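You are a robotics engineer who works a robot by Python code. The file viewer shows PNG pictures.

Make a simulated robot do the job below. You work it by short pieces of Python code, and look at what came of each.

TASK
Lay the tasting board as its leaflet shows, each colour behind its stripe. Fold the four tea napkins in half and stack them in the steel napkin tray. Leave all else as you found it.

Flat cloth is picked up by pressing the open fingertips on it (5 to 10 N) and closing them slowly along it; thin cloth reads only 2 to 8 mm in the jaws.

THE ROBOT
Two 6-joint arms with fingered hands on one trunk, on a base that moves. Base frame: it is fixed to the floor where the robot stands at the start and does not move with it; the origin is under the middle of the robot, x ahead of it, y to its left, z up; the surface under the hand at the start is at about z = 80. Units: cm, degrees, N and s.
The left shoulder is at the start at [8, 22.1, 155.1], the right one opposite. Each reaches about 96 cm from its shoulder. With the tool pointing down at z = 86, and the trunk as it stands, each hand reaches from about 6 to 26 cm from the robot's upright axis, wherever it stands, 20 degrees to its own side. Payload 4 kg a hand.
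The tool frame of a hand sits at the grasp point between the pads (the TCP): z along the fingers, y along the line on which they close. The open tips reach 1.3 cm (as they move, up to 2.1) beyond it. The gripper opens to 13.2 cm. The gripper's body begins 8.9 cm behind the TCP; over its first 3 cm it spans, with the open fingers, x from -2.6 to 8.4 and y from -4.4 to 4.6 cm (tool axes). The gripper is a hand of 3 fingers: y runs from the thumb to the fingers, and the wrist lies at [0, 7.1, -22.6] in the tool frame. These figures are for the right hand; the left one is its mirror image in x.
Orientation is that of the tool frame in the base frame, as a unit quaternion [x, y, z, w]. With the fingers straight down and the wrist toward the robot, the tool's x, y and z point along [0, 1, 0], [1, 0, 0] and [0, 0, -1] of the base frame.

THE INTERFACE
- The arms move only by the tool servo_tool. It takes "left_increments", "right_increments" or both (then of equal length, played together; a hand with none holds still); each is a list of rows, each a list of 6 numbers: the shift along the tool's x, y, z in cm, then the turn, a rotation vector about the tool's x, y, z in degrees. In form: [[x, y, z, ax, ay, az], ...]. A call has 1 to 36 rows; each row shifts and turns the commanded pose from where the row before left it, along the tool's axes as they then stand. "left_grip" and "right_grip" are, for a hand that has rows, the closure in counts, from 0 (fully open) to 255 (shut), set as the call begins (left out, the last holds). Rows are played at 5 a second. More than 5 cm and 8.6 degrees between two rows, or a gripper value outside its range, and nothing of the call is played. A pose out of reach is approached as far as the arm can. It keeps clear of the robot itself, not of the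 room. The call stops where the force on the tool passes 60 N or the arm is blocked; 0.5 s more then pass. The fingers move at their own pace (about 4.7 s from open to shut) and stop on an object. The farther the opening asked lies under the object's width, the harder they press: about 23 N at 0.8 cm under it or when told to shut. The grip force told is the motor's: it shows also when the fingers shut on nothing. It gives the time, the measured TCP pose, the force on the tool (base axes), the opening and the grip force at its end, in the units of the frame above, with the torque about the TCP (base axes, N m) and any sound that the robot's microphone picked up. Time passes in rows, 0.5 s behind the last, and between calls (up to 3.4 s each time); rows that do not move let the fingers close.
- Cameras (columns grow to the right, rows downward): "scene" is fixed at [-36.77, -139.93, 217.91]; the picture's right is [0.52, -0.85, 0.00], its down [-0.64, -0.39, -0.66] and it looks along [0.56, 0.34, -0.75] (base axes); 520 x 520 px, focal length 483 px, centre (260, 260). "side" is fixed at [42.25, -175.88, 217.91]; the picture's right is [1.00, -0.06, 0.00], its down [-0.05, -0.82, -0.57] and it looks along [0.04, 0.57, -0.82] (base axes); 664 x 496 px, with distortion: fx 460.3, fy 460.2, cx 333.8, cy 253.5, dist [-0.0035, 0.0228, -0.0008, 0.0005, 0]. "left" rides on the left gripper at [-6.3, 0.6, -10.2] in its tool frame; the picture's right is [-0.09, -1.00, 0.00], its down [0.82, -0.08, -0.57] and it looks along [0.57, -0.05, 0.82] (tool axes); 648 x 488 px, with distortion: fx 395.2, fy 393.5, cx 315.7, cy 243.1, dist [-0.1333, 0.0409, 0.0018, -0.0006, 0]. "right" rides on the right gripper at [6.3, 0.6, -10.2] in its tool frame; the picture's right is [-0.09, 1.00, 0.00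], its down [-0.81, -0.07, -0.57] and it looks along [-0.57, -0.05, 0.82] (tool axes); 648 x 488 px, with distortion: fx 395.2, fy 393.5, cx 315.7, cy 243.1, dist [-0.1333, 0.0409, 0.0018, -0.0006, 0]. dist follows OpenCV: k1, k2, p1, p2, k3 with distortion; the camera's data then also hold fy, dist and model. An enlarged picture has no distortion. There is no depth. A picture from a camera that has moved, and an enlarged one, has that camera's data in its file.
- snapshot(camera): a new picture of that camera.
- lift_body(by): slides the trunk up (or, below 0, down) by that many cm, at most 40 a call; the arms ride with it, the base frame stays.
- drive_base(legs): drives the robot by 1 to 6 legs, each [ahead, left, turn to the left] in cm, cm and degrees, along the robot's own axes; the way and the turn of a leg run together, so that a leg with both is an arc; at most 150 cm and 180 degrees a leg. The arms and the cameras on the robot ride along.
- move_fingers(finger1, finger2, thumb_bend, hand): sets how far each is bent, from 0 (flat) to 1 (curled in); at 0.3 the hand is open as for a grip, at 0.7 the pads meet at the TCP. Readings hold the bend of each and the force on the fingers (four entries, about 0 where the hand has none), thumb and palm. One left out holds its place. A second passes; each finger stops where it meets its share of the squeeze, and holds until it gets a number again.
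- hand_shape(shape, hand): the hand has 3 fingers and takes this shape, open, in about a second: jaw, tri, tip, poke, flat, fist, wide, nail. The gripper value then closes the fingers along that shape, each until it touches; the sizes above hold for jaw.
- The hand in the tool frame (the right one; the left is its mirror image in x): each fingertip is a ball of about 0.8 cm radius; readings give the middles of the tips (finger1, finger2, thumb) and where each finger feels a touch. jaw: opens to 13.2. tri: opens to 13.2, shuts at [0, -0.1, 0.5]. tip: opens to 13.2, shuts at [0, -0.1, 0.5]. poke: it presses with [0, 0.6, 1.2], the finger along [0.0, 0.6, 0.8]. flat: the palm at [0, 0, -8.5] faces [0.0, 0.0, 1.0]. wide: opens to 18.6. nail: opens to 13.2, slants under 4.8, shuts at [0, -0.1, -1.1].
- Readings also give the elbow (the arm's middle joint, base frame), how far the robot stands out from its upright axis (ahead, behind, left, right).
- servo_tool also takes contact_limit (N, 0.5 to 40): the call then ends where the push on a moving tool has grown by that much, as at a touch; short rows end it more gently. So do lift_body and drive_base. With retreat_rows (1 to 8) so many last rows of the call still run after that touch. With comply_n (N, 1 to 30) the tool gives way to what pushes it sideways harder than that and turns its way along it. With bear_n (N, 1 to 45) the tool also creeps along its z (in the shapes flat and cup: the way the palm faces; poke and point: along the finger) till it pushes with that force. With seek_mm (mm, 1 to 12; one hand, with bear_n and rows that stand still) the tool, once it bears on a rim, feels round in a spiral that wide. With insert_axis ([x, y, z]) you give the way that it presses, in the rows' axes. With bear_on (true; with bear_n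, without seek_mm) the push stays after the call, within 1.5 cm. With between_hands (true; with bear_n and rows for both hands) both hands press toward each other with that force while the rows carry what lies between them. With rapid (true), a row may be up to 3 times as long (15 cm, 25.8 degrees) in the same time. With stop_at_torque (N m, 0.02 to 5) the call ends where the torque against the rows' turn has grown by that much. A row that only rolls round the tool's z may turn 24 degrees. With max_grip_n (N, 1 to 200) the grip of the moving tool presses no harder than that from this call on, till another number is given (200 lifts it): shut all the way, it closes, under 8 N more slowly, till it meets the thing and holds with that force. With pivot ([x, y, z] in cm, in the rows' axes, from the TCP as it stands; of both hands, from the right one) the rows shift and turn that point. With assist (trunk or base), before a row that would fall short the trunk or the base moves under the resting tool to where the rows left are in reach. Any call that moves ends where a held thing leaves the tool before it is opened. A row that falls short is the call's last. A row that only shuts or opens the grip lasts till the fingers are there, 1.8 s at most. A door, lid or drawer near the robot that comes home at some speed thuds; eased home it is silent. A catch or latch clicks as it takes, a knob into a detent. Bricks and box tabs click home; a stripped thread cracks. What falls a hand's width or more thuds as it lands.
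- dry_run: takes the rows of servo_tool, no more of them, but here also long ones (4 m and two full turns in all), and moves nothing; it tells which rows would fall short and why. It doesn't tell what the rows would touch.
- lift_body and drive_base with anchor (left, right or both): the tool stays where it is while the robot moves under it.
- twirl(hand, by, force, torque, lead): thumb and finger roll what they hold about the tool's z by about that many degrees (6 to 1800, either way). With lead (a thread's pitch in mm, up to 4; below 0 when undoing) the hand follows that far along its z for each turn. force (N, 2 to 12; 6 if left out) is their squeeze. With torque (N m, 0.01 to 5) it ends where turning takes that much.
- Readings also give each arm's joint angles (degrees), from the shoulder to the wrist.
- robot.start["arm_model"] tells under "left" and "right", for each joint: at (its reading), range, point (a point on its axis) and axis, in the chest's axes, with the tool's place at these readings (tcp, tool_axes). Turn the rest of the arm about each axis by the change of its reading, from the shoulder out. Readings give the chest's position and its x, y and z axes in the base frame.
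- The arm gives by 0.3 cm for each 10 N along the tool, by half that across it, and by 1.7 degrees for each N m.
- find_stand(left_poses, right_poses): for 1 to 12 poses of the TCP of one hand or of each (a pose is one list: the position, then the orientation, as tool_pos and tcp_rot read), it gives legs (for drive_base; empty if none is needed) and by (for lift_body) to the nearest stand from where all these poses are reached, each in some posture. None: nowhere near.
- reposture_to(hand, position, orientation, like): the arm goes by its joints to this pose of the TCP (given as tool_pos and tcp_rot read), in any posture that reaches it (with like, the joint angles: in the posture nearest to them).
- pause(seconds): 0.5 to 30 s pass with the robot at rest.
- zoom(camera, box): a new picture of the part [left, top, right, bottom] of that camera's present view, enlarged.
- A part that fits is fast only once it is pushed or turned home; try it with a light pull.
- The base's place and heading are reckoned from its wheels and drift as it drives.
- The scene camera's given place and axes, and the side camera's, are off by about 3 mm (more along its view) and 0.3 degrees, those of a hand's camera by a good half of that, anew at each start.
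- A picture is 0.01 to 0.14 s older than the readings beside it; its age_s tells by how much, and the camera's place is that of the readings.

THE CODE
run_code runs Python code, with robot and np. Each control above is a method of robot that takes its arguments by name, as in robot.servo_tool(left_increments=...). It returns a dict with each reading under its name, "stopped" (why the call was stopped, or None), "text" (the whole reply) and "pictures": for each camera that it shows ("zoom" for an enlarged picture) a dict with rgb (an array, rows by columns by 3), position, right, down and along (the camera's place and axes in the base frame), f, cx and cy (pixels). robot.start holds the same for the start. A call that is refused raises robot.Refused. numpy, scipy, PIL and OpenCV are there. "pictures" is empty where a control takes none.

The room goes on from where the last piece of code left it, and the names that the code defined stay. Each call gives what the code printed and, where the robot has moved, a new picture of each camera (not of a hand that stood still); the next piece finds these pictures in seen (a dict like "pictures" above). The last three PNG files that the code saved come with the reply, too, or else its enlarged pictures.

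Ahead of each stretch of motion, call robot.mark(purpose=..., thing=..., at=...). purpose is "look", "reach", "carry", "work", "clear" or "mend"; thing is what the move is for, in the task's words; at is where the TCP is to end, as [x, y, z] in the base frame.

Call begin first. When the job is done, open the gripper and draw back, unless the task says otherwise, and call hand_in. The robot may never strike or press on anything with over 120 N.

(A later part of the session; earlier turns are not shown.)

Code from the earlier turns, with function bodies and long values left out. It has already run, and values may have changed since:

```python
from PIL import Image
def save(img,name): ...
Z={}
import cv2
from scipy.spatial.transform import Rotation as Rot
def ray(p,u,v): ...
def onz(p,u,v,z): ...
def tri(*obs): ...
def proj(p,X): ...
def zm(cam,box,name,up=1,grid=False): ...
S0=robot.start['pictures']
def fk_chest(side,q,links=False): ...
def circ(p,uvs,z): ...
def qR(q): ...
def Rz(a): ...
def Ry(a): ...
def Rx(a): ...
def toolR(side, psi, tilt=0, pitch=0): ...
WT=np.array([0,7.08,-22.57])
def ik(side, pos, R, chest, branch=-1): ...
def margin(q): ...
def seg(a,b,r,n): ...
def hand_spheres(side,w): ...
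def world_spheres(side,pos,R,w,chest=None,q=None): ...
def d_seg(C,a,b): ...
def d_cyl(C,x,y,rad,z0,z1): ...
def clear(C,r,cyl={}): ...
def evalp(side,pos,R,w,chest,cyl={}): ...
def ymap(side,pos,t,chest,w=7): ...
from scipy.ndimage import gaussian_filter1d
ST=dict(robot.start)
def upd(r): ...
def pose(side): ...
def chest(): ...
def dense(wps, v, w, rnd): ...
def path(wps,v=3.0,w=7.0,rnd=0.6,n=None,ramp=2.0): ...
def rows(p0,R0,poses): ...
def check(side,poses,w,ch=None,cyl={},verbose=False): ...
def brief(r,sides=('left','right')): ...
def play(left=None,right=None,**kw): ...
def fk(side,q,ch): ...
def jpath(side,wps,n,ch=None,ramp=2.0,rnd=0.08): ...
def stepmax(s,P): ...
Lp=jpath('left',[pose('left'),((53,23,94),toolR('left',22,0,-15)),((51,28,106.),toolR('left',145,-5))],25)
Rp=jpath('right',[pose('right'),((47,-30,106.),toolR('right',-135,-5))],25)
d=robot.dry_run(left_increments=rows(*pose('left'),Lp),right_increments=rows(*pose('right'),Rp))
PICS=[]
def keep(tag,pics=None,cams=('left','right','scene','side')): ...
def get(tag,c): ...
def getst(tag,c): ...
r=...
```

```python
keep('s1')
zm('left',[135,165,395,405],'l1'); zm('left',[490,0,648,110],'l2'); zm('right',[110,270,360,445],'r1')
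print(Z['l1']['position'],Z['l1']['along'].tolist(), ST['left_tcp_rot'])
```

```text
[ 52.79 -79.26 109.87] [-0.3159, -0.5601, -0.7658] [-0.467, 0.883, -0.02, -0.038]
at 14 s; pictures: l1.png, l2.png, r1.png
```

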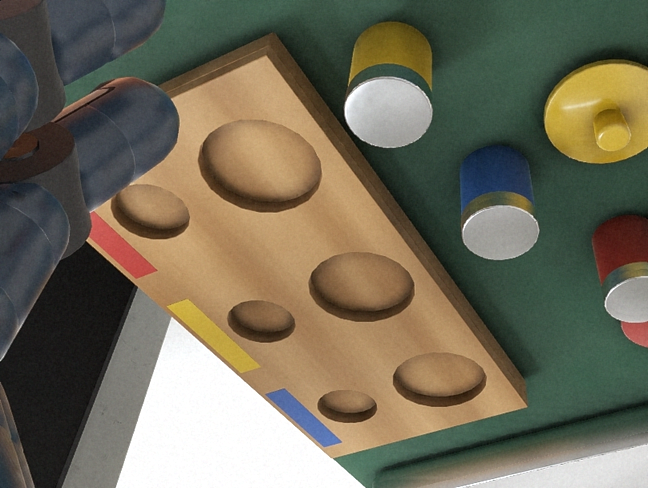

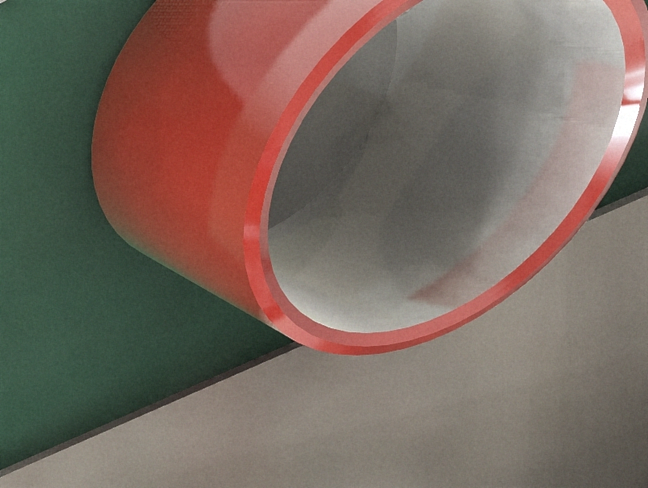

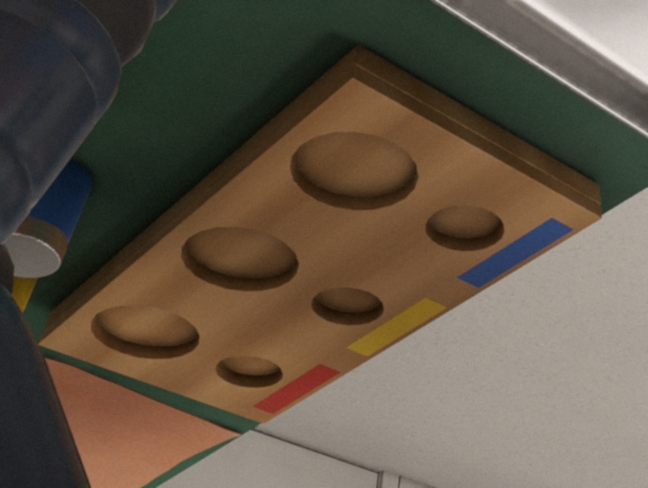

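```python
l1,l2,r1=Z['l1'],Z['l2'],Z['r1']
pp={'c_farleft':((267,55),(40,345)),'c_farright':((527,406),(353,79)),'c_nearright':((334,457),(602,215)),
'blue a':((267,393),(476,287)),'blue b':((281,388),(457,278)),'blue c':((342,442),(553,218)),'blue d':((327,446),(572,230)),
'yel a':((167,306),(365,357)),'yel b':((186,299),(347,348)),'yel c':((260,367),(427,297)),'yel d':((243,373),(446,307)),'red c':((158,271),(320,365)),'red d':((139,278),(338,373))}
for k,(a,b) in pp.items(): print(k,*tri((l1,*a),(r1,*b)))
zm('left',[100,115,240,265],'tl1'); zm('left',[400,170,520,280],'tl2'); zm('right',[420,125,540,275],'tr1'); zm('right',[110,180,230,280],'tr2')
from PIL import ImageDraw
def tips_world(side,st=None):
    st=st or ST; return np.array(st[side+'_fingertips'])@qR(st[side+'_tcp_rot']).T+np.array(st[side+'_tool_pos'])
def ball_outline(p,c,r):
    d=c-p['position']; D=np.linalg.norm(d); d=d/D; a=np.cross(d,[0.3,0.5,0.8]); a/=np.linalg.norm(a); b=np.cross(d,a); t=np.linspace(0,2*np.pi,60)
    return proj(p,c-d*r*r/D+r*np.sqrt(1-r*r/D/D)*(np.outer(np.cos(t),a)+np.outer(np.sin(t),b)))
def over(p,curves,col=(0,255,0),dots=None):
    im=Image.fromarray(p['rgb']).copy(); dr=ImageDraw.Draw(im)
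    for c in curves: dr.line([tuple(x) for x in c],fill=col,width=1)
    if dots is not None:
        for x in dots: dr.ellipse([x[0]-1,x[1]-1,x[0]+1,x[1]+1],fill=(255,0,255))
    return im
def mosaic(ims,name,cols=2):
    w=max(i.width for i in ims);h=max(i.height for i in ims); M=Image.new('RGB',(w*cols,h*((len(ims)+cols-1)//cols)))
    for k,i in enumerate(ims): M.paste(i,((k%cols)*w,(k//cols)*h))
    M.save(name)
mosaic([over(Z[k],[ball_outline(Z[k],c,0.8) for c in tips_world(s)]) for k,s in (('tl1','left'),('tl2','left'),('tr1','right'),('tr2','right'))],'m.png')
import os
for k in ['tl1','tl2','tr1','tr2']: os.remove(k+'.png')
```

```text
c_farleft [ 38.07 -91.23  82.24] [0.05, 0.05]
c_farright [  36.82 -120.99   82.14] [0.02, 0.02]
c_nearright [  22.07 -120.6    82.08] [0.04, 0.04]
blue a [  22.87 -111.71   82.22] [0.02, 0.02]
blue b [  24.06 -111.66   82.19] [0.05, 0.05]
blue c [  23.83 -118.98   82.2 ] [0.01, 0.01]
blue d [  22.58 -118.93   82.25] [0.08, 0.08]
yel a [  23.24 -101.91   82.33] [0.0, 0.0]
yel b [  24.53 -102.     82.27] [0.01, 0.01]
yel c [  24.22 -109.21   82.21] [0.01, 0.01]
yel d [  22.93 -109.18   82.28] [0.02, 0.02]
red c [ 24.73 -99.45  82.31] [0.03, 0.03]
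red d [ 23.45 -99.38  82.33] [0.04, 0.04]
at 14 s; pictures: m.png
```

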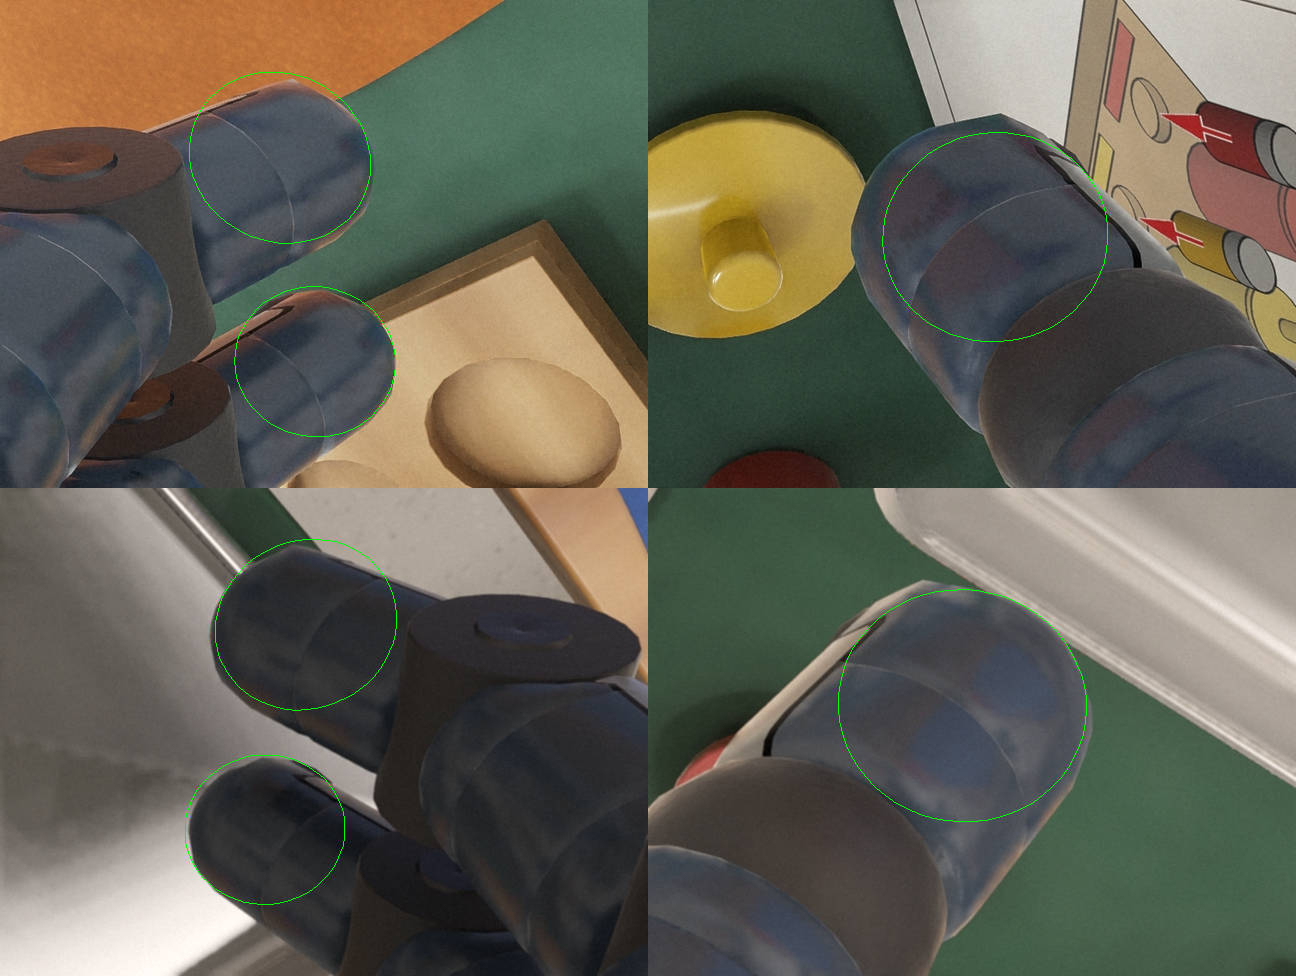

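```python
from scipy.optimize import least_squares
from scipy.ndimage import map_coordinates, gaussian_filter
def cpts(c,r,t=None):
    t=np.linspace(0,2*np.pi,90) if t is None else t
    return np.c_[c[0]+r*np.cos(t),c[1]+r*np.sin(t),np.full(len(t),c[2])]
def edges(p,c,r,win=6,arc=(0,360),n=90,sig=1.0,thr=1.5):
    t=np.radians(np.linspace(arc[0],arc[1],n,endpoint=False)); U=proj(p,cpts(c,r,t)); T=proj(p,cpts(c,r,t+1e-3))-U
    N=np.c_[T[:,1],-T[:,0]]; N/=np.linalg.norm(N,axis=1)[:,None]; T/=np.linalg.norm(T,axis=1)[:,None]
    im=np.log(gaussian_filter(p['rgb'].astype(float),(sig,sig,0))+12)*100; s=np.arange(-win,win+.01,0.25); out=[]
    H,W=im.shape[:2]
    for u,nn,tt in zip(U,N,T):
        if not(win<u[0]<W-win and win<u[1]<H-win): continue
        pr=0
        for o in (-1.5,0,1.5):
            q=u+np.outer(s,nn)+o*tt; pr=pr+np.stack([map_coordinates(im[:,:,k],[q[:,1]-0.5,q[:,0]-0.5],order=1) for k in range(3)],1)/3
        g=np.linalg.norm(pr[4:]-pr[:-4],axis=1); i=int(np.argmax(g))
        if 0<i<len(g)-1 and g[i]>thr: out.append(u+s[i+2]*nn)
    return np.array(out)
def planepts(p,uv,z):
    x=(uv[:,0]-p['cx'])/p['f']; y=(uv[:,1]-p['cy'])/p.get('fy',p['f'])
    if p.get('dist') is not None:
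        K=np.array([[p['f'],0,p['cx']],[0,p.get('fy',p['f']),p['cy']],[0,0,1.]]); xy=cv2.undistortPoints(uv[:,None,:].astype(float),K,np.array(p['dist'],float))[:,0]; x,y=xy.T
    d=np.outer(x,p['right'])+np.outer(y,p['down'])+p['along']; return p['position']+d*((z-p['position'][2])/d[:,2])[:,None]
def fitc(ps,c,r,fz=True,fr=False,wins=(10,5,3),arc=(0,360),n=90):
    c=np.array(c,float); ps=ps if isinstance(ps,list) else [ps]
    for w in wins:
        E=[edges(p,c,r,w,arc,n) for p in ps]
        def res(x):
            z=c[2] if fz else x[2]; rr=r if fr else x[3]
            return np.concatenate([np.hypot(*(planepts(p,e,z)[:,:2]-x[:2]).T)-rr for p,e in zip(ps,E) if len(e)]+[[1e-4*(x[2]-c[2]),1e-4*(x[3]-r)]])
        s=least_squares(res,[*c,r],loss='cauchy',f_scale=0.04); c=np.array([s.x[0],s.x[1],c[2] if fz else s.x[2]]); r=r if fr else s.x[3]
    return c,r,float(np.median(np.abs(s.fun))),E
ims=[[],[]]; dots=[[],[]]; F={}
for k,c,r in [('Wr',(33.95,-96.25),2.95),('Wy',(33.55,-106),2.95),('Wb',(33.15,-115.75),2.95),('wr',(27.35,-96),1.95),('wy',(26.95,-105.75),1.95),('wb',(26.55,-115.5),1.95)]:
    print(k,end=' ')
    for i,p in enumerate((l1,r1)):
        cc,rr,e,E=fitc(p,(*c,82.22),r,wins=(5,3,2)); print(cc,round(rr,3),round(e,3),end=' | '); ims[i].append(proj(p,cpts(cc,rr))); dots[i]+=list(E[0])
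    cc,rr,e,E=fitc([l1,r1],cc,rr,fz=False,wins=(3,2)); print(cc,round(rr,3),round(e,3)); F[k]=cc
cc=circ(l2,[(244,235),(350,355),(600,208),(380,3),(290,120),(640,120)],86.5); print(cc)
cc,rr,e,E=fitc(l2,(*cc[0],86.5),cc[1],wins=(5,3)); print('red cup',cc,rr,e)
mosaic([over(l1,ims[0],dots=dots[0]),over(r1,ims[1],dots=dots[1]),over(l2,[proj(l2,cpts(cc,rr)),proj(l2,cpts((cc[0],cc[1],80.3),rr))],dots=E[0])],'m.png')
```

```text
Wr [ 34.02 -96.22  82.22] 2.909 0.011 | [ 34.06 -96.19  82.22] 2.899 0.008 | [ 34.05 -96.22  82.23] 2.9 0.019
Wy [  33.62 -105.95   82.22] 2.902 0.012 | [  33.67 -105.99   82.22] 2.914 0.011 | [  33.64 -105.97   82.2 ] 2.909 0.02
Wb [  33.21 -115.7    82.22] 2.902 0.007 | [  33.27 -115.8    82.22] 2.919 0.008 | [  33.21 -115.75   82.18] 2.916 0.02
wr [ 27.36 -95.95  82.22] 1.926 0.009 | [ 27.36 -95.91  82.22] 1.896 0.007 | [ 27.37 -95.95  82.24] 1.909 0.014
wy [  26.96 -105.71   82.22] 1.915 0.006 | [  26.96 -105.71   82.22] 1.9 0.008 | [  26.96 -105.7    82.22] 1.907 0.011
wb [  26.56 -115.44   82.22] 1.909 0.016 | [  26.58 -115.52   82.22] 1.917 0.008 | [  26.54 -115.48   82.19] 1.917 0.014
(array([ 64.82, -90.49]), np.float64(2.742559915057996))
red cup [ 64.79 -90.45  86.5 ] 2.7611483421924685 0.002909381477197659
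at 14 s; pictures: m.png
```

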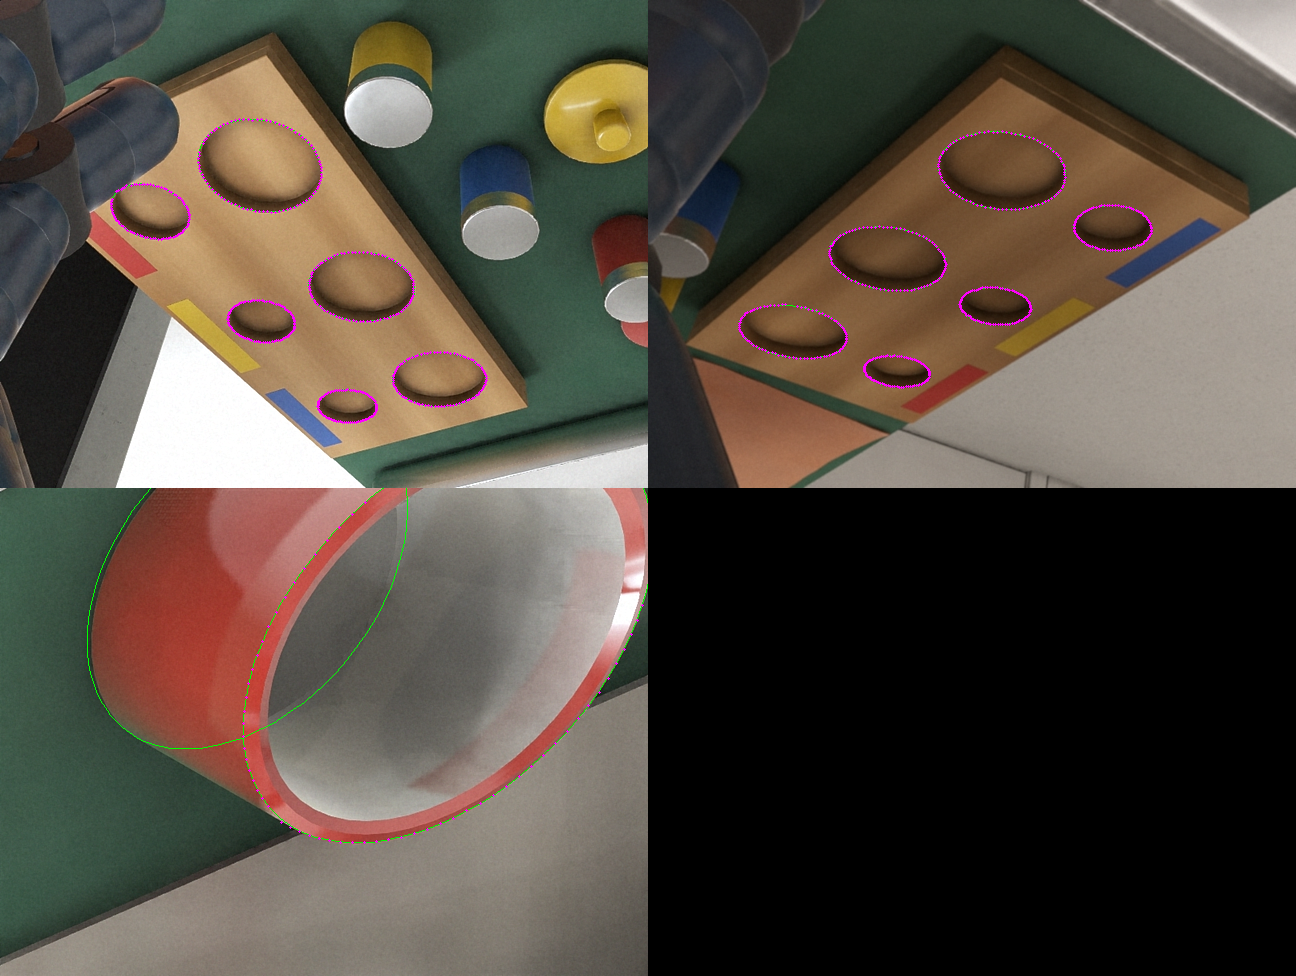

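```python
def intool(p,st,side,u,v,x):
    o,d=ray(p,u,v); R=qR(st[side+'_tcp_rot']); o=R.T@(o-np.array(st[side+'_tool_pos'])); d=R.T@d; return o+d*(x-o[0])/d[0]
pr_=get('s1','right')
print('8.3: PIP',intool(pr_,ST,'right',627,241,2.25),'DIP',intool(pr_,ST,'right',545,168,2.15),'thumb PIP',intool(pr_,ST,'right',30,328,1.15))
print('13.2: PIP',intool(S0['right'],robot.start,'right',621,241,2.25),'DIP',intool(S0['right'],robot.start,'right',590,171,2.15),'thumb PIP',intool(S0['right'],robot.start,'right',42,324,1.15))
zm('left',[260,30,480,260],'l3'); zm('left',[320,180,490,350],'l4')
```

```text
8.3: PIP [ 2.25  5.64 -5.08] DIP [ 2.15  5.73 -1.84] thumb PIP [ 1.15 -5.84 -5.13]
13.2: PIP [ 2.25  5.51 -5.22] DIP [ 2.15  6.67 -2.37] thumb PIP [ 1.15 -5.34 -5.15]
at 14 s; pictures: l3.png, l4.png
```

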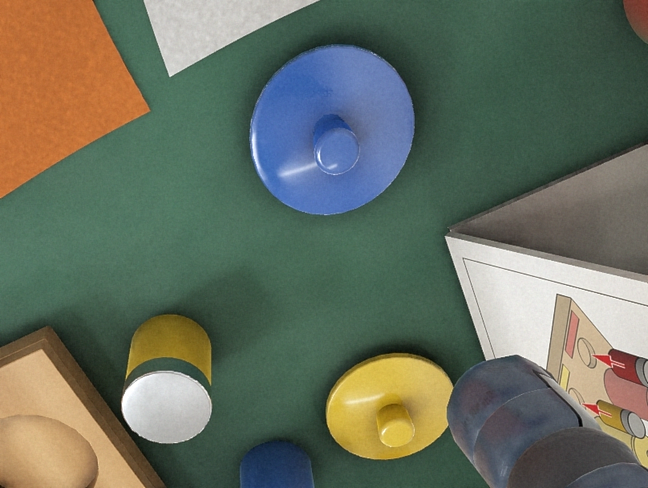

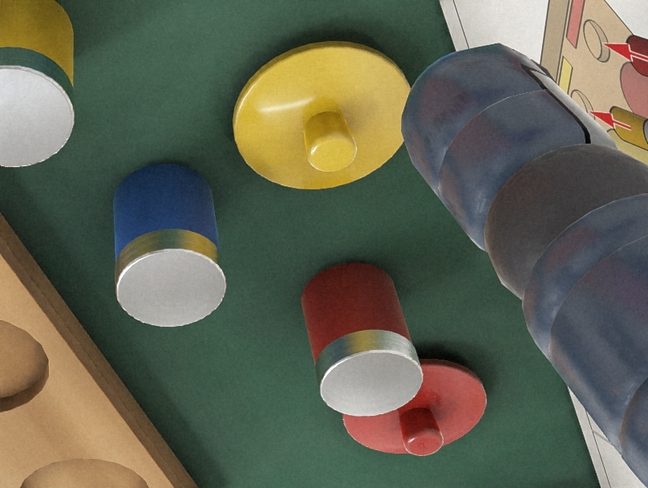

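```python
def hand_spheres(side,w):
    T=np.array([w/2+0.8,0.55]); K=np.array([np.interp(w,[0,5.5,8.3,13.2],[4.2,5.5,5.75,5.5]),-5.1]); Dp=np.array([np.interp(w,[0,5.5,8.3,13.2],[2.5,5.0,5.73,6.67]),-1.8]); B=np.array([3.2,-9.5])
    S=[]
    for x,s in [(1.2,1),(-1.2,1),(0,-1)]:
        f=lambda a:[x,s*a[0],a[1]]
        S+=seg(f(T),f(Dp),0.9,3)+seg(f(Dp),f(K),1.1,4)+seg(f(K),f(B),1.2,4)
    S+=[[0,1.3,-11.5,3.5],[0,-1.3,-11.5,3.5],[0,0,-13,3.8],[-3.4,0,-12.8,1.4],[-3.4,0,-10.8,1.4],[7,0.6,-11,1.9],[5,0.6,-12,1.5]]
    S+=seg([0,2,-16],[0,7.1,-22.6],3.5,4)
    S=np.array(S)
    if side=='left': S[:,0]*=-1
    return S
OFF=np.array([0.25,3.05,-0.3])
l3,l4=Z['l3'],Z['l4']
print('leaf corner',onz(l3,446,236,80.5))
for k,p,uv in [('knob b',l3,(337,151)),('knob y',l4,(332,152)),('knob r',l4,(423,442))]: print(k,onz(p,*uv,82.6))
for k,p,uv in [('tin y',l3,(167,407)),('tin b',l4,(171,288)),('tin r',l4,(371,383))]: print(k,onz(p,*uv,84.45))
G=np.array([64.8,-90.5,84.6]); Rg=toolR('left',150,-12)
Lp=path([pose('left'),(G-Rg[:,2]*9,Rg),(G,Rg)],v=2.4,rnd=0.9)
check('left',Lp,8.4,verbose=True)
```

```text
leaf corner [ 54.4  -95.42  80.5 ]
knob b [ 51.98 -89.49  82.6 ]
knob y [  49.49 -102.16   82.6 ]
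knob r [  47.5  -118.22   82.6 ]
tin y [ 42.05 -94.93  84.45]
tin b [  43.05 -103.52   84.45]
tin r [  47.26 -111.33   84.45]
left 14 rows; joint margin 21.4 at 13; clearance 2.1 (wall) at 9; max dq 7
[ 49.73 -85.55  99.92] 26.0 11.4 leaf [ 16.55   5.7    0.   107.72  33.2  -89.03 137.2 ]
[ 51.28 -85.87  99.29] 27.6 9.9 leaf [ 15.71   7.66   0.   104.14  33.11 -87.37 137.68]
[ 53.34 -86.3   98.45] 29.9 8.0 leaf [ 14.68  10.35   0.    99.16  33.08 -85.08 138.18]
[ 55.39 -86.73  97.61] 32.3 6.3 leaf [ 13.74  13.15   0.    93.9   33.15 -82.7  138.52]
[ 57.45 -87.15  96.78] 33.3 4.9 leaf [ 12.89  16.08   0.    88.32  33.34 -80.2  138.67]
[ 59.51 -87.58  95.94] 33.4 4.1 leaf [ 12.1   19.2    0.    82.34  33.66 -77.55 138.62]
[ 61.56 -88.01  95.09] 33.7 4.2 leaf [ 11.39  22.51   0.    75.88  34.14 -74.71 138.3 ]
[ 63.47 -88.44  94.17] 34.4 4.1 wall [ 10.74  25.89   0.    69.01  34.79 -71.61 137.61]
[ 64.84 -88.86  92.91] 35.6 2.7 wall [ 10.19  28.61   0.    62.49  35.63 -68.32 136.36]
[ 65.33 -89.28  91.14] 37.2 2.1 wall [  9.76  29.99   0.    57.21  36.57 -64.96 134.51]
[ 65.25 -89.68  89.02] 32.6 2.2 wall [  9.37  30.6    0.    52.6   37.69 -61.56 132.2 ]
[ 65.03 -90.09  86.81] 27.6 2.4 wall [  9.    31.34   0.    47.55  39.15 -57.96 129.44]
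[ 64.86 -90.4   85.15] 23.1 2.5 wall [  8.72  32.25   0.    43.06  40.59 -55.04 126.95]
[ 64.8 -90.5  84.6] 21.4 2.6 wall [  8.63  32.66   0.    41.37  41.16 -54.   126.  ]
at 14 s; pictures: none, as the robot has not moved
```

```python
robot.mark(purpose='reach',thing='red cup',at=G.tolist())
r=play(left=Lp); print(r['left_fingertips'],r['left_finger forces'])
```

```text
t 17.8 stopped: None
left [64.83, -90.55, 84.54] F [0.4, 0.1, -0.2] T [-0.02, 0.07, 0.01] w 8.43 g 0.0 q [8.8, 31.5, 0.0, 43.9, 40.5, -55.0, 126.9]
chest [-0.76, -114.29, 149.08] [-1.21, -114.39, 0.8] []
[[-1.16, 4.93, 0.63], [1.17, 4.91, 0.66], [0.08, -5.09, 0.56]] [0.0, 0.0, 0.0, 0.0, 0.0, 0.0]
at 18 s; pictures: scene, left, side
```

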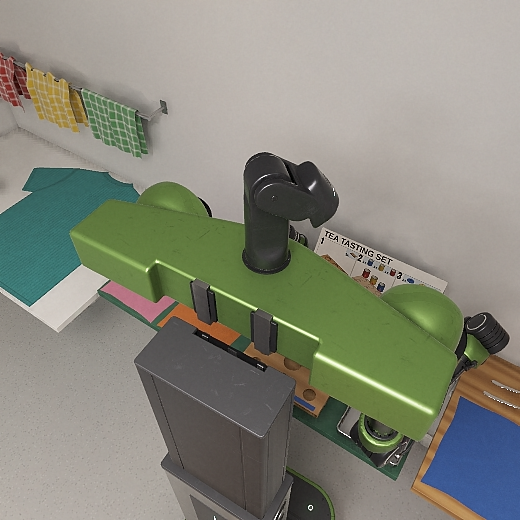

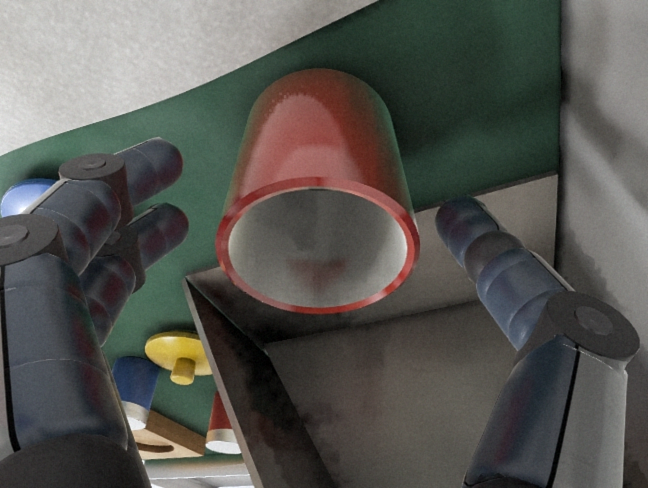

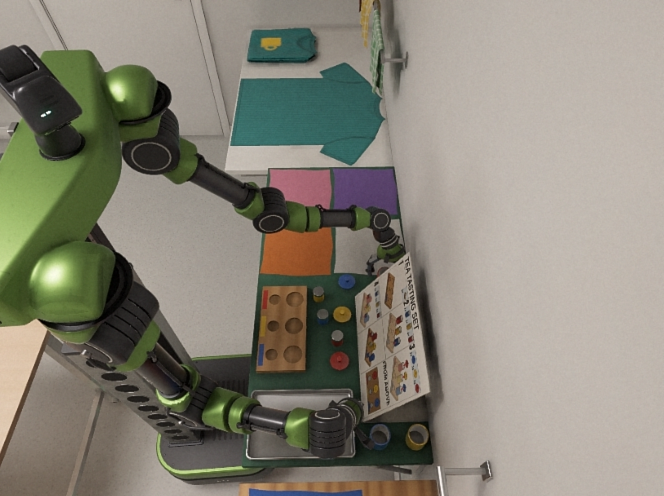

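```python
keep('g_r')
p=zm('left',[170,50,470,330],'l5')
c,rr,e,E=fitc(p,(64.79,-90.45,86.5),2.76,wins=(14,6,3)); print(c,rr,e)
c2_,rr2,e,E2=fitc([p,l2],c,rr,fz=False,wins=(3,3)); print('both',c2_,rr2,e)
cb,rb,e,Eb=fitc(p,(c2_[0],c2_[1],80.25),rr2,wins=(8,4),arc=(0,130),fr=True); print('bottom',cb,rb,e)
over(p,[proj(p,cpts(c2_,rr2)),proj(p,cpts((c2_[0],c2_[1],80.25),rr2))],dots=list(E[0])+list(Eb[0])).save('m.png'); os.remove('l5.png')
print(tips_world('left'))
```

```text
[ 64.95 -90.41  86.5 ] 2.539197309724056 0.013775961990203589
both [ 64.95 -90.43  86.49] 2.543204461766191 0.01706150631479675
bottom [ 65.   -90.29  80.25] 2.543204461766191 0.01249485009415352
[[ 61.06 -87.22  83.67]
 [ 59.94 -89.21  84.12]
 [ 69.15 -93.26  84.02]]
at 18 s; pictures: m.png
```

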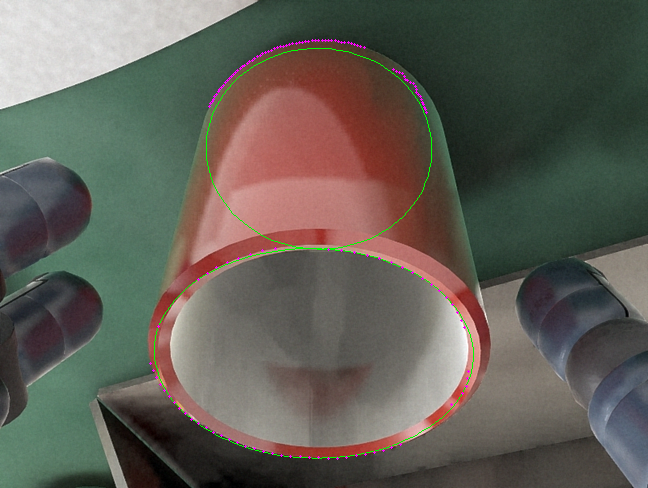

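```python
for z in (86.1,86.3,86.5):
    print(z,'outer',circ(p,[(149,338),(491,338),(320,228.5),(320,458)],z),'inner',circ(p,[(170,345),(468,345),(320,249),(320,447)],z), 'far view', circ(l2,[(244,235),(350,355),(600,208),(380,3),(290,120)],z))
print('bottom',circ(p,[(320,40),(207,110),(434,110),(250,60),(390,60)],80.25))
def still(side,n): return [pose(side)]*n
robot.mark(purpose='reach',thing='red cup',at=G.tolist())
r=upd(robot.servo_tool(left_increments=[[0]*6]*2,left_grip=255,max_grip_n=15)); brief(r,['left']); print(r['left_fingertips'],r['left_finger forces'])
```

```text
86.1 outer (array([ 64.92, -90.73]), np.float64(2.8531604857105726)) inner (array([ 64.91, -90.71]), np.float64(2.4850087621141443)) far view (array([ 65.06, -90.68]), np.float64(2.8078157898728726))
86.3 outer (array([ 65.02, -90.52]), np.float64(2.774234884449104)) inner (array([ 65.01, -90.5 ]), np.float64(2.416267164268684)) far view (array([ 64.95, -90.58]), np.float64(2.7841909199521355))
86.5 outer (array([ 65.11, -90.31]), np.float64(2.6953092831820693)) inner (array([ 65.11, -90.29]), np.float64(2.3475255664235637)) far view (array([ 64.85, -90.48]), np.float64(2.7605660500354263))
bottom (array([ 64.97, -90.47]), np.float64(2.727150490842268))
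t 20.1 stopped: None
left [64.86, -90.52, 84.53] F [-0.2, 0.1, -0.5] T [-0.08, -0.02, 0.03] w 4.8 g 14.7 q [8.8, 31.5, 0.0, 43.8, 40.5, -54.9, 126.8]
chest [-0.75, -114.29, 149.08] [-1.21, -114.39, 0.8] []
[[-1.17, 2.97, 0.45], [1.27, 2.85, 0.52], [0.0, -3.44, 0.4]] [7.3, 7.1, 0.1, 0.1, 14.1, 0.1]
at 20 s; pictures: scene, left, side
```

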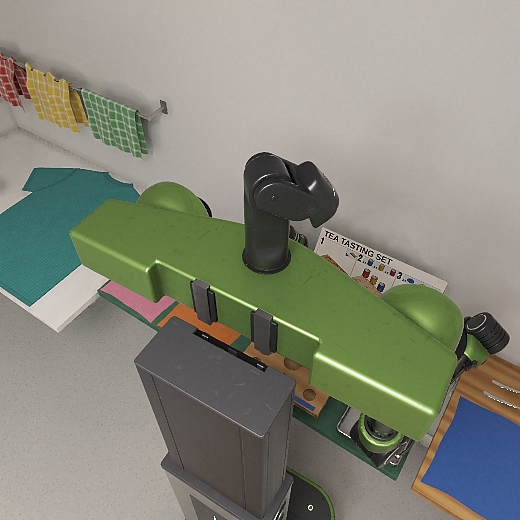

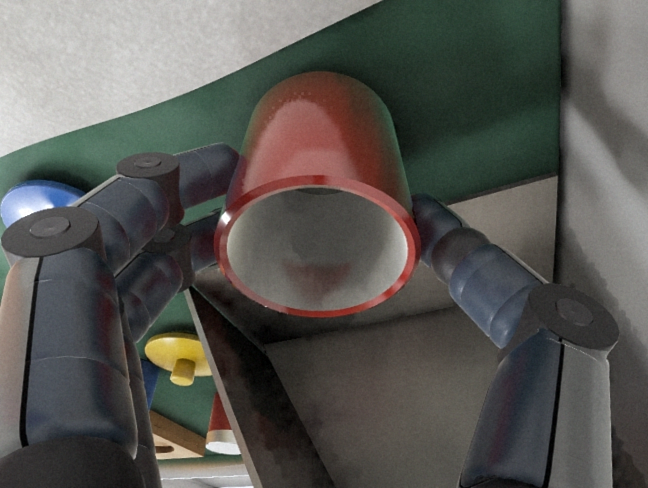

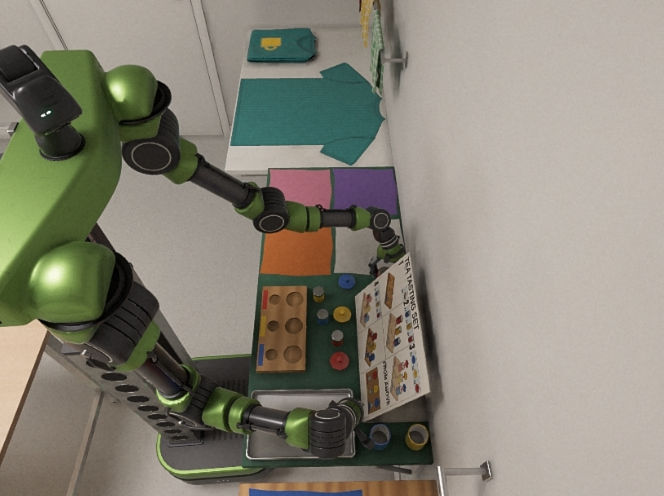

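```python
keep('held_r')
p0,R0=pose('left'); Rp_=toolR('left',135,-12)
H=np.array([F['Wr'][0],F['Wr'][1],87.7])
Lp=path([(p0,R0),(p0+[-0.5,1.2,7],R0),(H+[3,1,4.2],Rp_),(H,Rp_)],v=2.6,rnd=0.7)
check('left',Lp,5.5); print(np.array([p for p,_ in Lp]))
robot.mark(purpose='carry',thing='red cup',at=[H[0],H[1],85.4])
r=play(left=Lp); print(r['left_fingertips'],r['left_finger forces'])
```

```text
left 18 rows; joint margin 24.0 at 0; clearance 1.1 (leaf) at 6; max dq 7
[[ 64.82 -90.41  85.15]
 [ 64.68 -90.1   87.  ]
 [ 64.4  -89.71  89.37]
 [ 63.45 -89.61  91.02]
 [ 61.43 -89.96  91.53]
 [ 59.   -90.48  91.6 ]
 [ 56.54 -91.01  91.64]
 [ 54.08 -91.54  91.67]
 [ 51.62 -92.07  91.7 ]
 [ 49.15 -92.6   91.74]
 [ 46.69 -93.14  91.77]
 [ 44.23 -93.67  91.8 ]
 [ 41.77 -94.2   91.83]
 [ 39.34 -94.73  91.8 ]
 [ 37.18 -95.24  91.22]
 [ 35.51 -95.74  89.67]
 [ 34.41 -96.1   88.2 ]
 [ 34.05 -96.22  87.7 ]]
t 24.3 stopped: None
left [33.99, -96.2, 87.87] F [-0.1, 0.1, -1.4] T [-0.02, -0.01, 0.02] w 4.77 g 15.2 q [8.7, -18.5, 0.0, 110.9, 39.2, -77.9, 126.2]
chest [-0.93, -114.32, 149.08] [-1.21, -114.39, 0.8] []
[[-1.17, 2.97, 0.45], [1.27, 2.85, 0.52], [0.0, -3.44, 0.4]] [7.5, 7.1, 0.0, 0.0, 14.1, 0.1]
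at 24 s; pictures: scene, left, side
```

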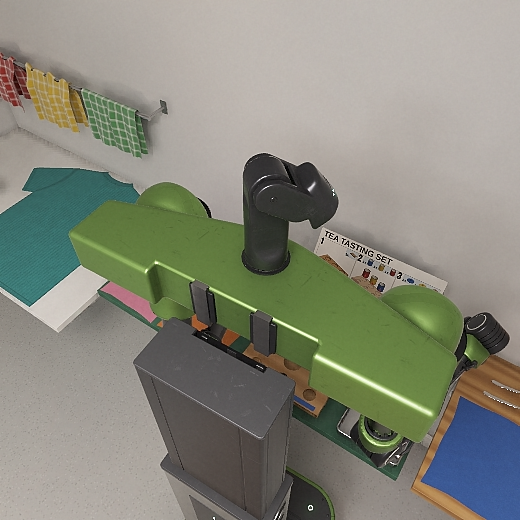

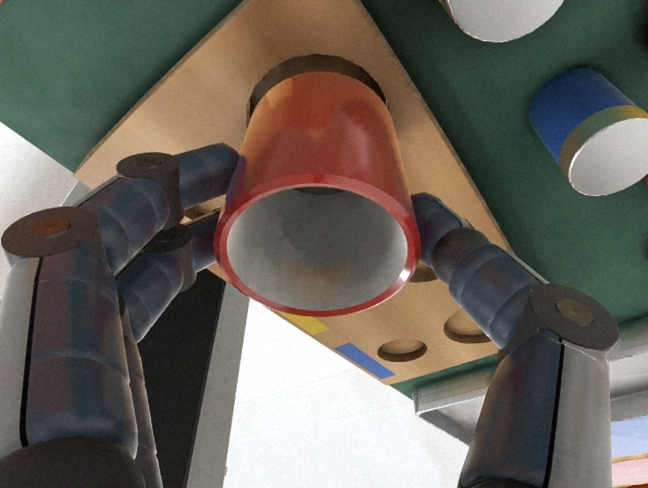

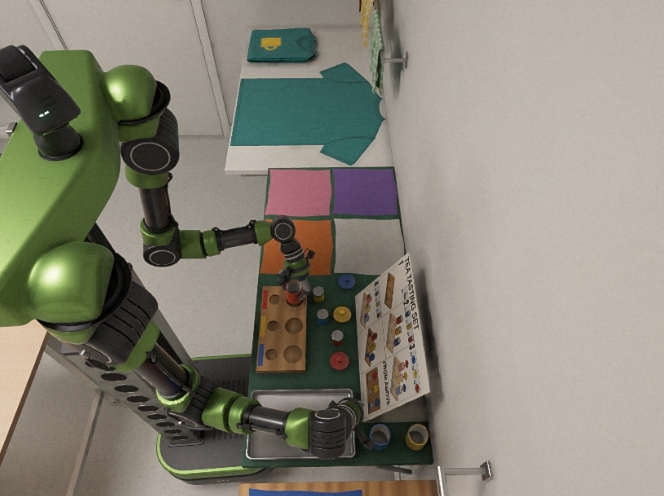

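```python
def axR(a): return Rot.from_rotvec([a[0],a[1],0]).as_matrix()
def cyl_curves(p,x,spec):
    # x: base centre, tilt(2). spec: list of ('c',r,h,mode) or ('s',r,h0,h1); mode: 'all' or 'near' (arc facing the camera)
    R=axR(x[3:5]); c=np.array(x[:3]); o=R.T@(p['position']-c); az=np.arctan2(o[1],o[0]); D=np.hypot(o[0],o[1]); out=[]
    for s in spec:
        al=np.arccos(min(s[1]/D,1))
        if s[0]=='c':
            t=az+(np.linspace(-np.pi,np.pi,72,endpoint=False) if s[3]=='all' else np.linspace(-al,al,36)*0.95 if s[3]=='near' else np.pi+np.linspace(-1,1,30)*(np.pi-al)*0.95)
            out.append(np.c_[s[1]*np.cos(t),s[1]*np.sin(t),np.full(len(t),s[2])]@R.T+c)
        else:
            for sg in (1,-1):
                h=np.linspace(s[2],s[3],20); out.append(np.c_[np.full(20,s[1]*np.cos(az+sg*al)),np.full(20,s[1]*np.sin(az+sg*al)),h]@R.T+c)
    return [proj(p,q) for q in out]
def snap(p,curves,win,sig=1.0,thr=2.0):
    im=np.log(gaussian_filter(p['rgb'].astype(float),(sig,sig,0))+12)*100; s=np.arange(-win,win+.01,0.25); H,W=im.shape[:2]
    U=np.vstack(curves); T=np.vstack([np.gradient(c,axis=0) for c in curves]); T/=np.linalg.norm(T,axis=1)[:,None]; N=np.c_[T[:,1],-T[:,0]]
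    pr=0
    for o in (-1.5,0,1.5):
        q=U[:,None,:]+s[None,:,None]*N[:,None,:]+o*T[:,None,:]
        pr=pr+np.stack([map_coordinates(im[:,:,k],[q[...,1]-0.5,q[...,0]-0.5],order=1,mode='nearest') for k in range(3)],2)/3
    g=np.linalg.norm(pr[:,4:]-pr[:,:-4],axis=2); i=g.argmax(1)
    ok=(i>0)&(i<g.shape[1]-1)&(g.max(1)>thr)&(U[:,0]>win)&(U[:,0]<W-win)&(U[:,1]>win)&(U[:,1]<H-win)
    return U+s[i+2][:,None]*N,N,ok
def fitcyl(p,x0,spec,wins=(9,6,4,3),free=(1,1,1,1,1)):
    x=np.array(x0,float); wt=np.array([0.1 if f else 1e4 for f in free]); x0=x.copy()
    for w in wins:
        E,N,ok=snap(p,cyl_curves(p,x,spec),w)
        s=least_squares(lambda y:np.r_[((np.vstack(cyl_curves(p,y,spec))-E)*N).sum(1)[ok]],x,loss='cauchy',f_scale=max(0.7,w/5),bounds=(np.where(free,-np.inf,x0-1e-6),np.where(free,np.inf,x0+1e-6))); x=s.x
    return x,float(np.median(np.abs(s.fun))),E[ok]
CUP=[('c',2.775,6.05,'all'),('c',2.415,6.05,'all'),('c',2.74,0,'near'),('s',2.775,0.5,5.5)]
x,e,E=fitcyl(Z['l5'],[65.0,-90.52,80.25,0,0],CUP); print('standing',x[:3],np.degrees(x[3:]),e)
i0=over(Z['l5'],cyl_curves(Z['l5'],x,CUP),dots=E)
keep('hov_r')
p=zm('left',[170,40,470,330],'l6'); os.remove('l6.png')
p0,R0=pose('left')
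xh,e,E=fitcyl(p,[p0[0],p0[1],p0[2]-4.28,0,0],CUP,wins=(14,10,6,4,3)); print('held',xh[:3],np.degrees(xh[3:]),e)
cw,rw,ew,Ew=fitc(p,F['Wr'],2.91,arc=(-25,115),fr=True,wins=(7,4,3)); print('well',cw,ew,F['Wr'])
mosaic([i0,over(p,cyl_curves(p,xh,CUP)+[proj(p,cpts(cw,rw))],dots=list(E)+list(Ew[0]))],'m.png')
```

```text
standing [ 65.01 -90.5   80.26] [0.06 0.04] 0.25922172201604166
held [ 34.22 -96.31  83.63] [ 0.09 -1.78] 0.4862804414285685
well [ 33.99 -96.3   82.23] 0.01068706026926236 [ 34.05 -96.22  82.23]
at 24 s; pictures: m.png
```

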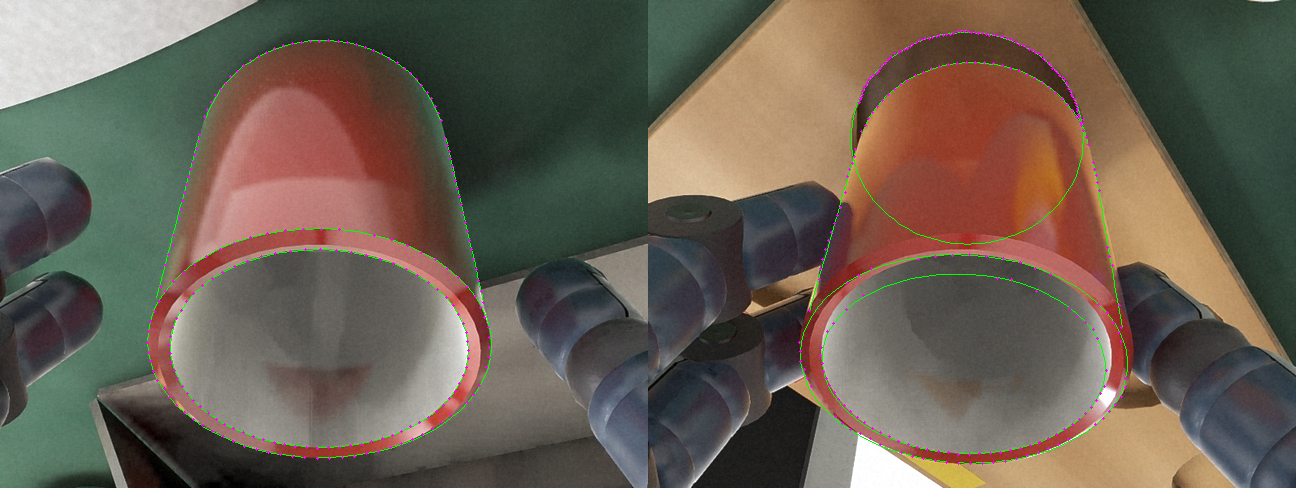

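```python
def gradimg(p,sig=1.0):
    if '_g' not in p:
        im=np.log(gaussian_filter(p['rgb'].astype(float),(sig,sig,0))+12)*100
        p['_g']=(np.gradient(im,axis=1),np.gradient(im,axis=0))
    return p['_g']
def score(p,curves):
    gx,gy=gradimg(p); U=np.vstack(curves); T=np.vstack([np.gradient(c,axis=0) for c in curves]); T/=np.linalg.norm(T,axis=1)[:,None]; N=np.c_[T[:,1],-T[:,0]]
    f=lambda im:np.stack([map_coordinates(im[:,:,k],[U[:,1]-0.5,U[:,0]-0.5],order=1,cval=0) for k in range(3)],1)
    return float(np.sqrt(np.linalg.norm(f(gx)*N[:,:1]+f(gy)*N[:,1:],axis=1)).mean())
def multifit(p,x0,spec,hp,N=24,sp=0.15,st=3,free=(1,1,1,1,1),seed=0):
    rng=np.random.default_rng(seed); out=[]; fr=np.array(free)
    for i in range(N):
        d=np.r_[rng.normal(0,sp,3),np.radians(rng.normal(0,st,2))]*fr*(i>0); x=np.array(x0,float)+d
        x[:3]-=(axR(x[3:])@[0,0,hp]-axR(np.array(x0[3:]))@[0,0,hp])
        try: x,e,E=fitcyl(p,x,spec,wins=(12,7,4,3),free=free)
        except Exception as ex: continue
        out.append((score(p,cyl_curves(p,x,spec)),x,e,E))
    out.sort(key=lambda a:-a[0])
    for s,x,e,E in out[:3]: print('  score %.2f'%s,x[:3],np.degrees(x[3:]),round(e,2))
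    return out[0][1],out[0][3]
xh,E=multifit(p,[p0[0],p0[1],p0[2]-4.28,0,0],CUP,3.8)
over(p,cyl_curves(p,xh,CUP)+[proj(p,cpts(cw,rw))],dots=list(E)+list(Ew[0])).save('m.png')
```

```text
score 4.59 [ 34.19 -96.32  83.69] [-1.92  0.67] 0.32
  score 4.59 [ 34.19 -96.32  83.69] [-1.91  0.66] 0.35
  score 4.59 [ 34.19 -96.32  83.69] [-1.91  0.67] 0.36
at 24 s; pictures: m.png
```

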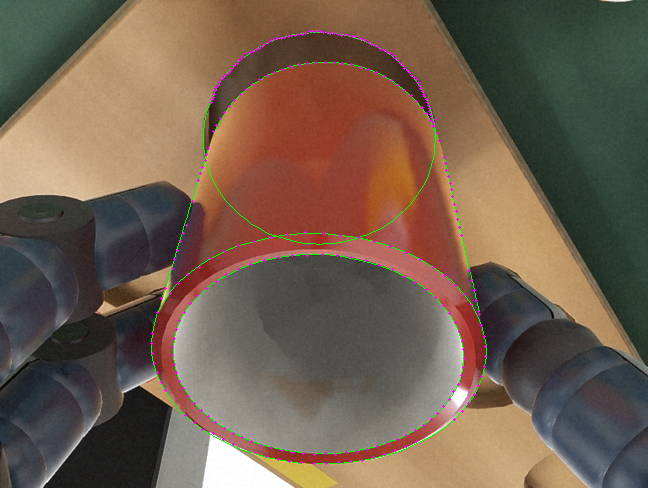

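```python
def place_rows(side,x,target,z_align,z_end,step=0.4,n_align=2):
    p0,R0=pose(side); Rc=axR(x[3:5]).T; R1=Rc@R0; off=Rc@(p0-np.array(x[:3]))
    A=np.array([target[0],target[1],z_align])+off; out=[]
    for k in range(1,n_align+1):
        s=k/n_align; out.append((p0+(A-p0)*s,Rot.from_rotvec(-np.r_[x[3:5],0]*s).as_matrix()@R0))
    n=int(np.ceil((z_align-z_end)/step))
    for k in range(1,n+1): out.append((A-[0,0,(z_align-z_end)*k/n],R1))
    return out,off
Lp,off=place_rows('left',xh,(34.0,-96.28),82.8,80.7)
r=play(left=Lp,contact_limit=4); print('cup base',pose('left')[0]-off, r['left_finger forces'])
```

```text
t 26.3 stopped: stopped in row 7 (left hand): the force on the tool changed by as much as was asked; the commanded pose now lies on the row's line, as far along as the tool got
left [33.8, -96.29, 85.85] F [-0.2, 0.4, -0.1] T [-0.03, -0.03, 0.02] w 4.8 g 14.5 q [7.0, -19.1, 0.0, 108.5, 37.7, -73.7, 125.0]
chest [-0.9, -114.29, 149.07] [-1.21, -114.39, 0.8] []
cup base [ 34.05 -96.27  81.67] [8.7, 7.0, 0.0, 0.1, 15.2, 0.1]
at 26 s; pictures: scene, left, side
```

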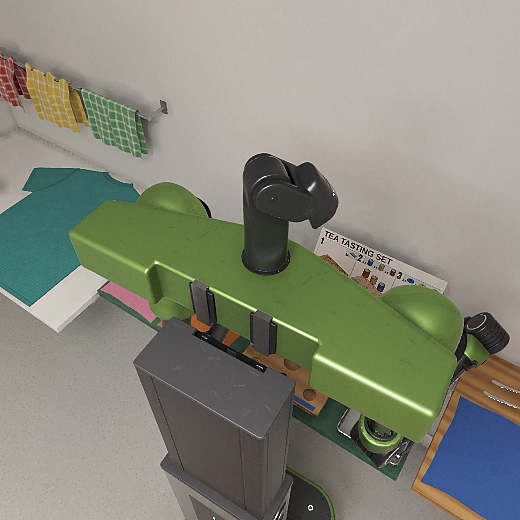

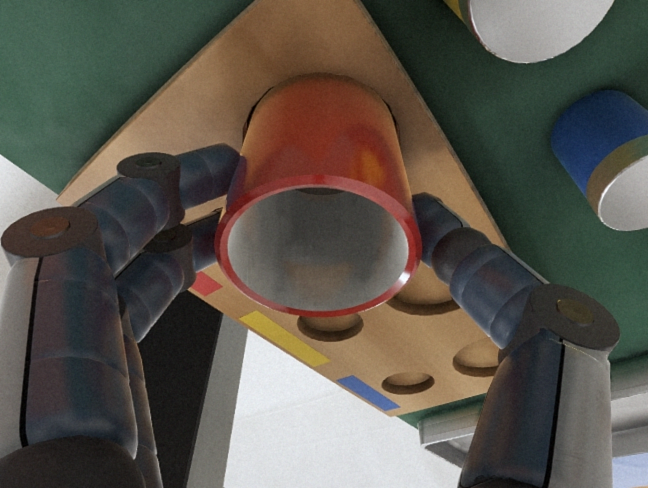

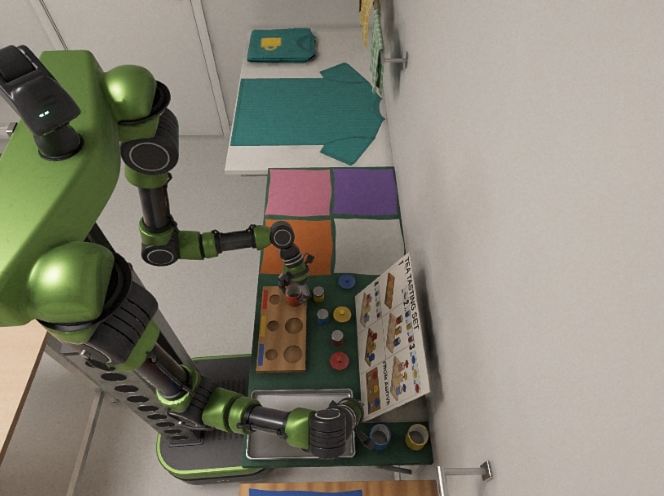

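```python
keep('set_r')
p=zm('left',[280,255,520,415],'l7'); os.remove('l7.png')
cur=[]
for k,rr in (('wy',1.91),('wb',1.91),('Wb',2.91),('Wy',2.91)):
    cur+=[proj(p,cpts(F[k],rr)),proj(p,cpts(F[k]-[0,0,0.6],rr))]
i1=over(p,cur[::2]); 
q=zm('left',[170,40,470,330],'l8'); os.remove('l8.png')
x2,E=multifit(q,[34.05,-96.27,81.67,0,0],CUP[:2]+CUP[3:],3.8,N=8)
for k,pp_,arc in (('Wr',l1,(200,290)),('Wy',l1,(200,290)),('Wb',r1,(70,160))):
    print(k,[ (d,round(score(pp_,[proj(pp_,cpts(F[k]-[0,0,d],2.9,np.radians(np.linspace(*arc,30))))]),1)) for d in np.arange(0.3,1.35,0.1).round(1).tolist()])
mosaic([i1,over(q,cyl_curves(q,x2,CUP)+[proj(q,cpts(cw,rw))])],'m.png')
```

```text
score 4.75 [ 34.03 -96.3   81.7 ] [-0.03  0.06] 0.29
  score 4.75 [ 34.03 -96.3   81.7 ] [-0.02  0.05] 0.3
  score 4.75 [ 34.03 -96.3   81.7 ] [-0.03  0.06] 0.29
Wr [(0.3, 3.0), (0.4, 2.9), (0.5, 2.1), (0.6, 2.7), (0.7, 3.9), (0.8, 4.2), (0.9, 3.8), (1.0, 3.9), (1.1, 3.7), (1.2, 3.2), (1.3, 2.8)]
Wy [(0.3, 3.1), (0.4, 3.2), (0.5, 2.6), (0.6, 2.5), (0.7, 4.5), (0.8, 4.5), (0.9, 3.9), (1.0, 3.8), (1.1, 3.4), (1.2, 2.9), (1.3, 2.5)]
Wb [(0.3, 2.2), (0.4, 2.4), (0.5, 2.5), (0.6, 1.8), (0.7, 3.6), (0.8, 3.7), (0.9, 3.3), (1.0, 3.0), (1.1, 2.7), (1.2, 2.3), (1.3, 2.1)]
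at 26 s; pictures: m.png
```

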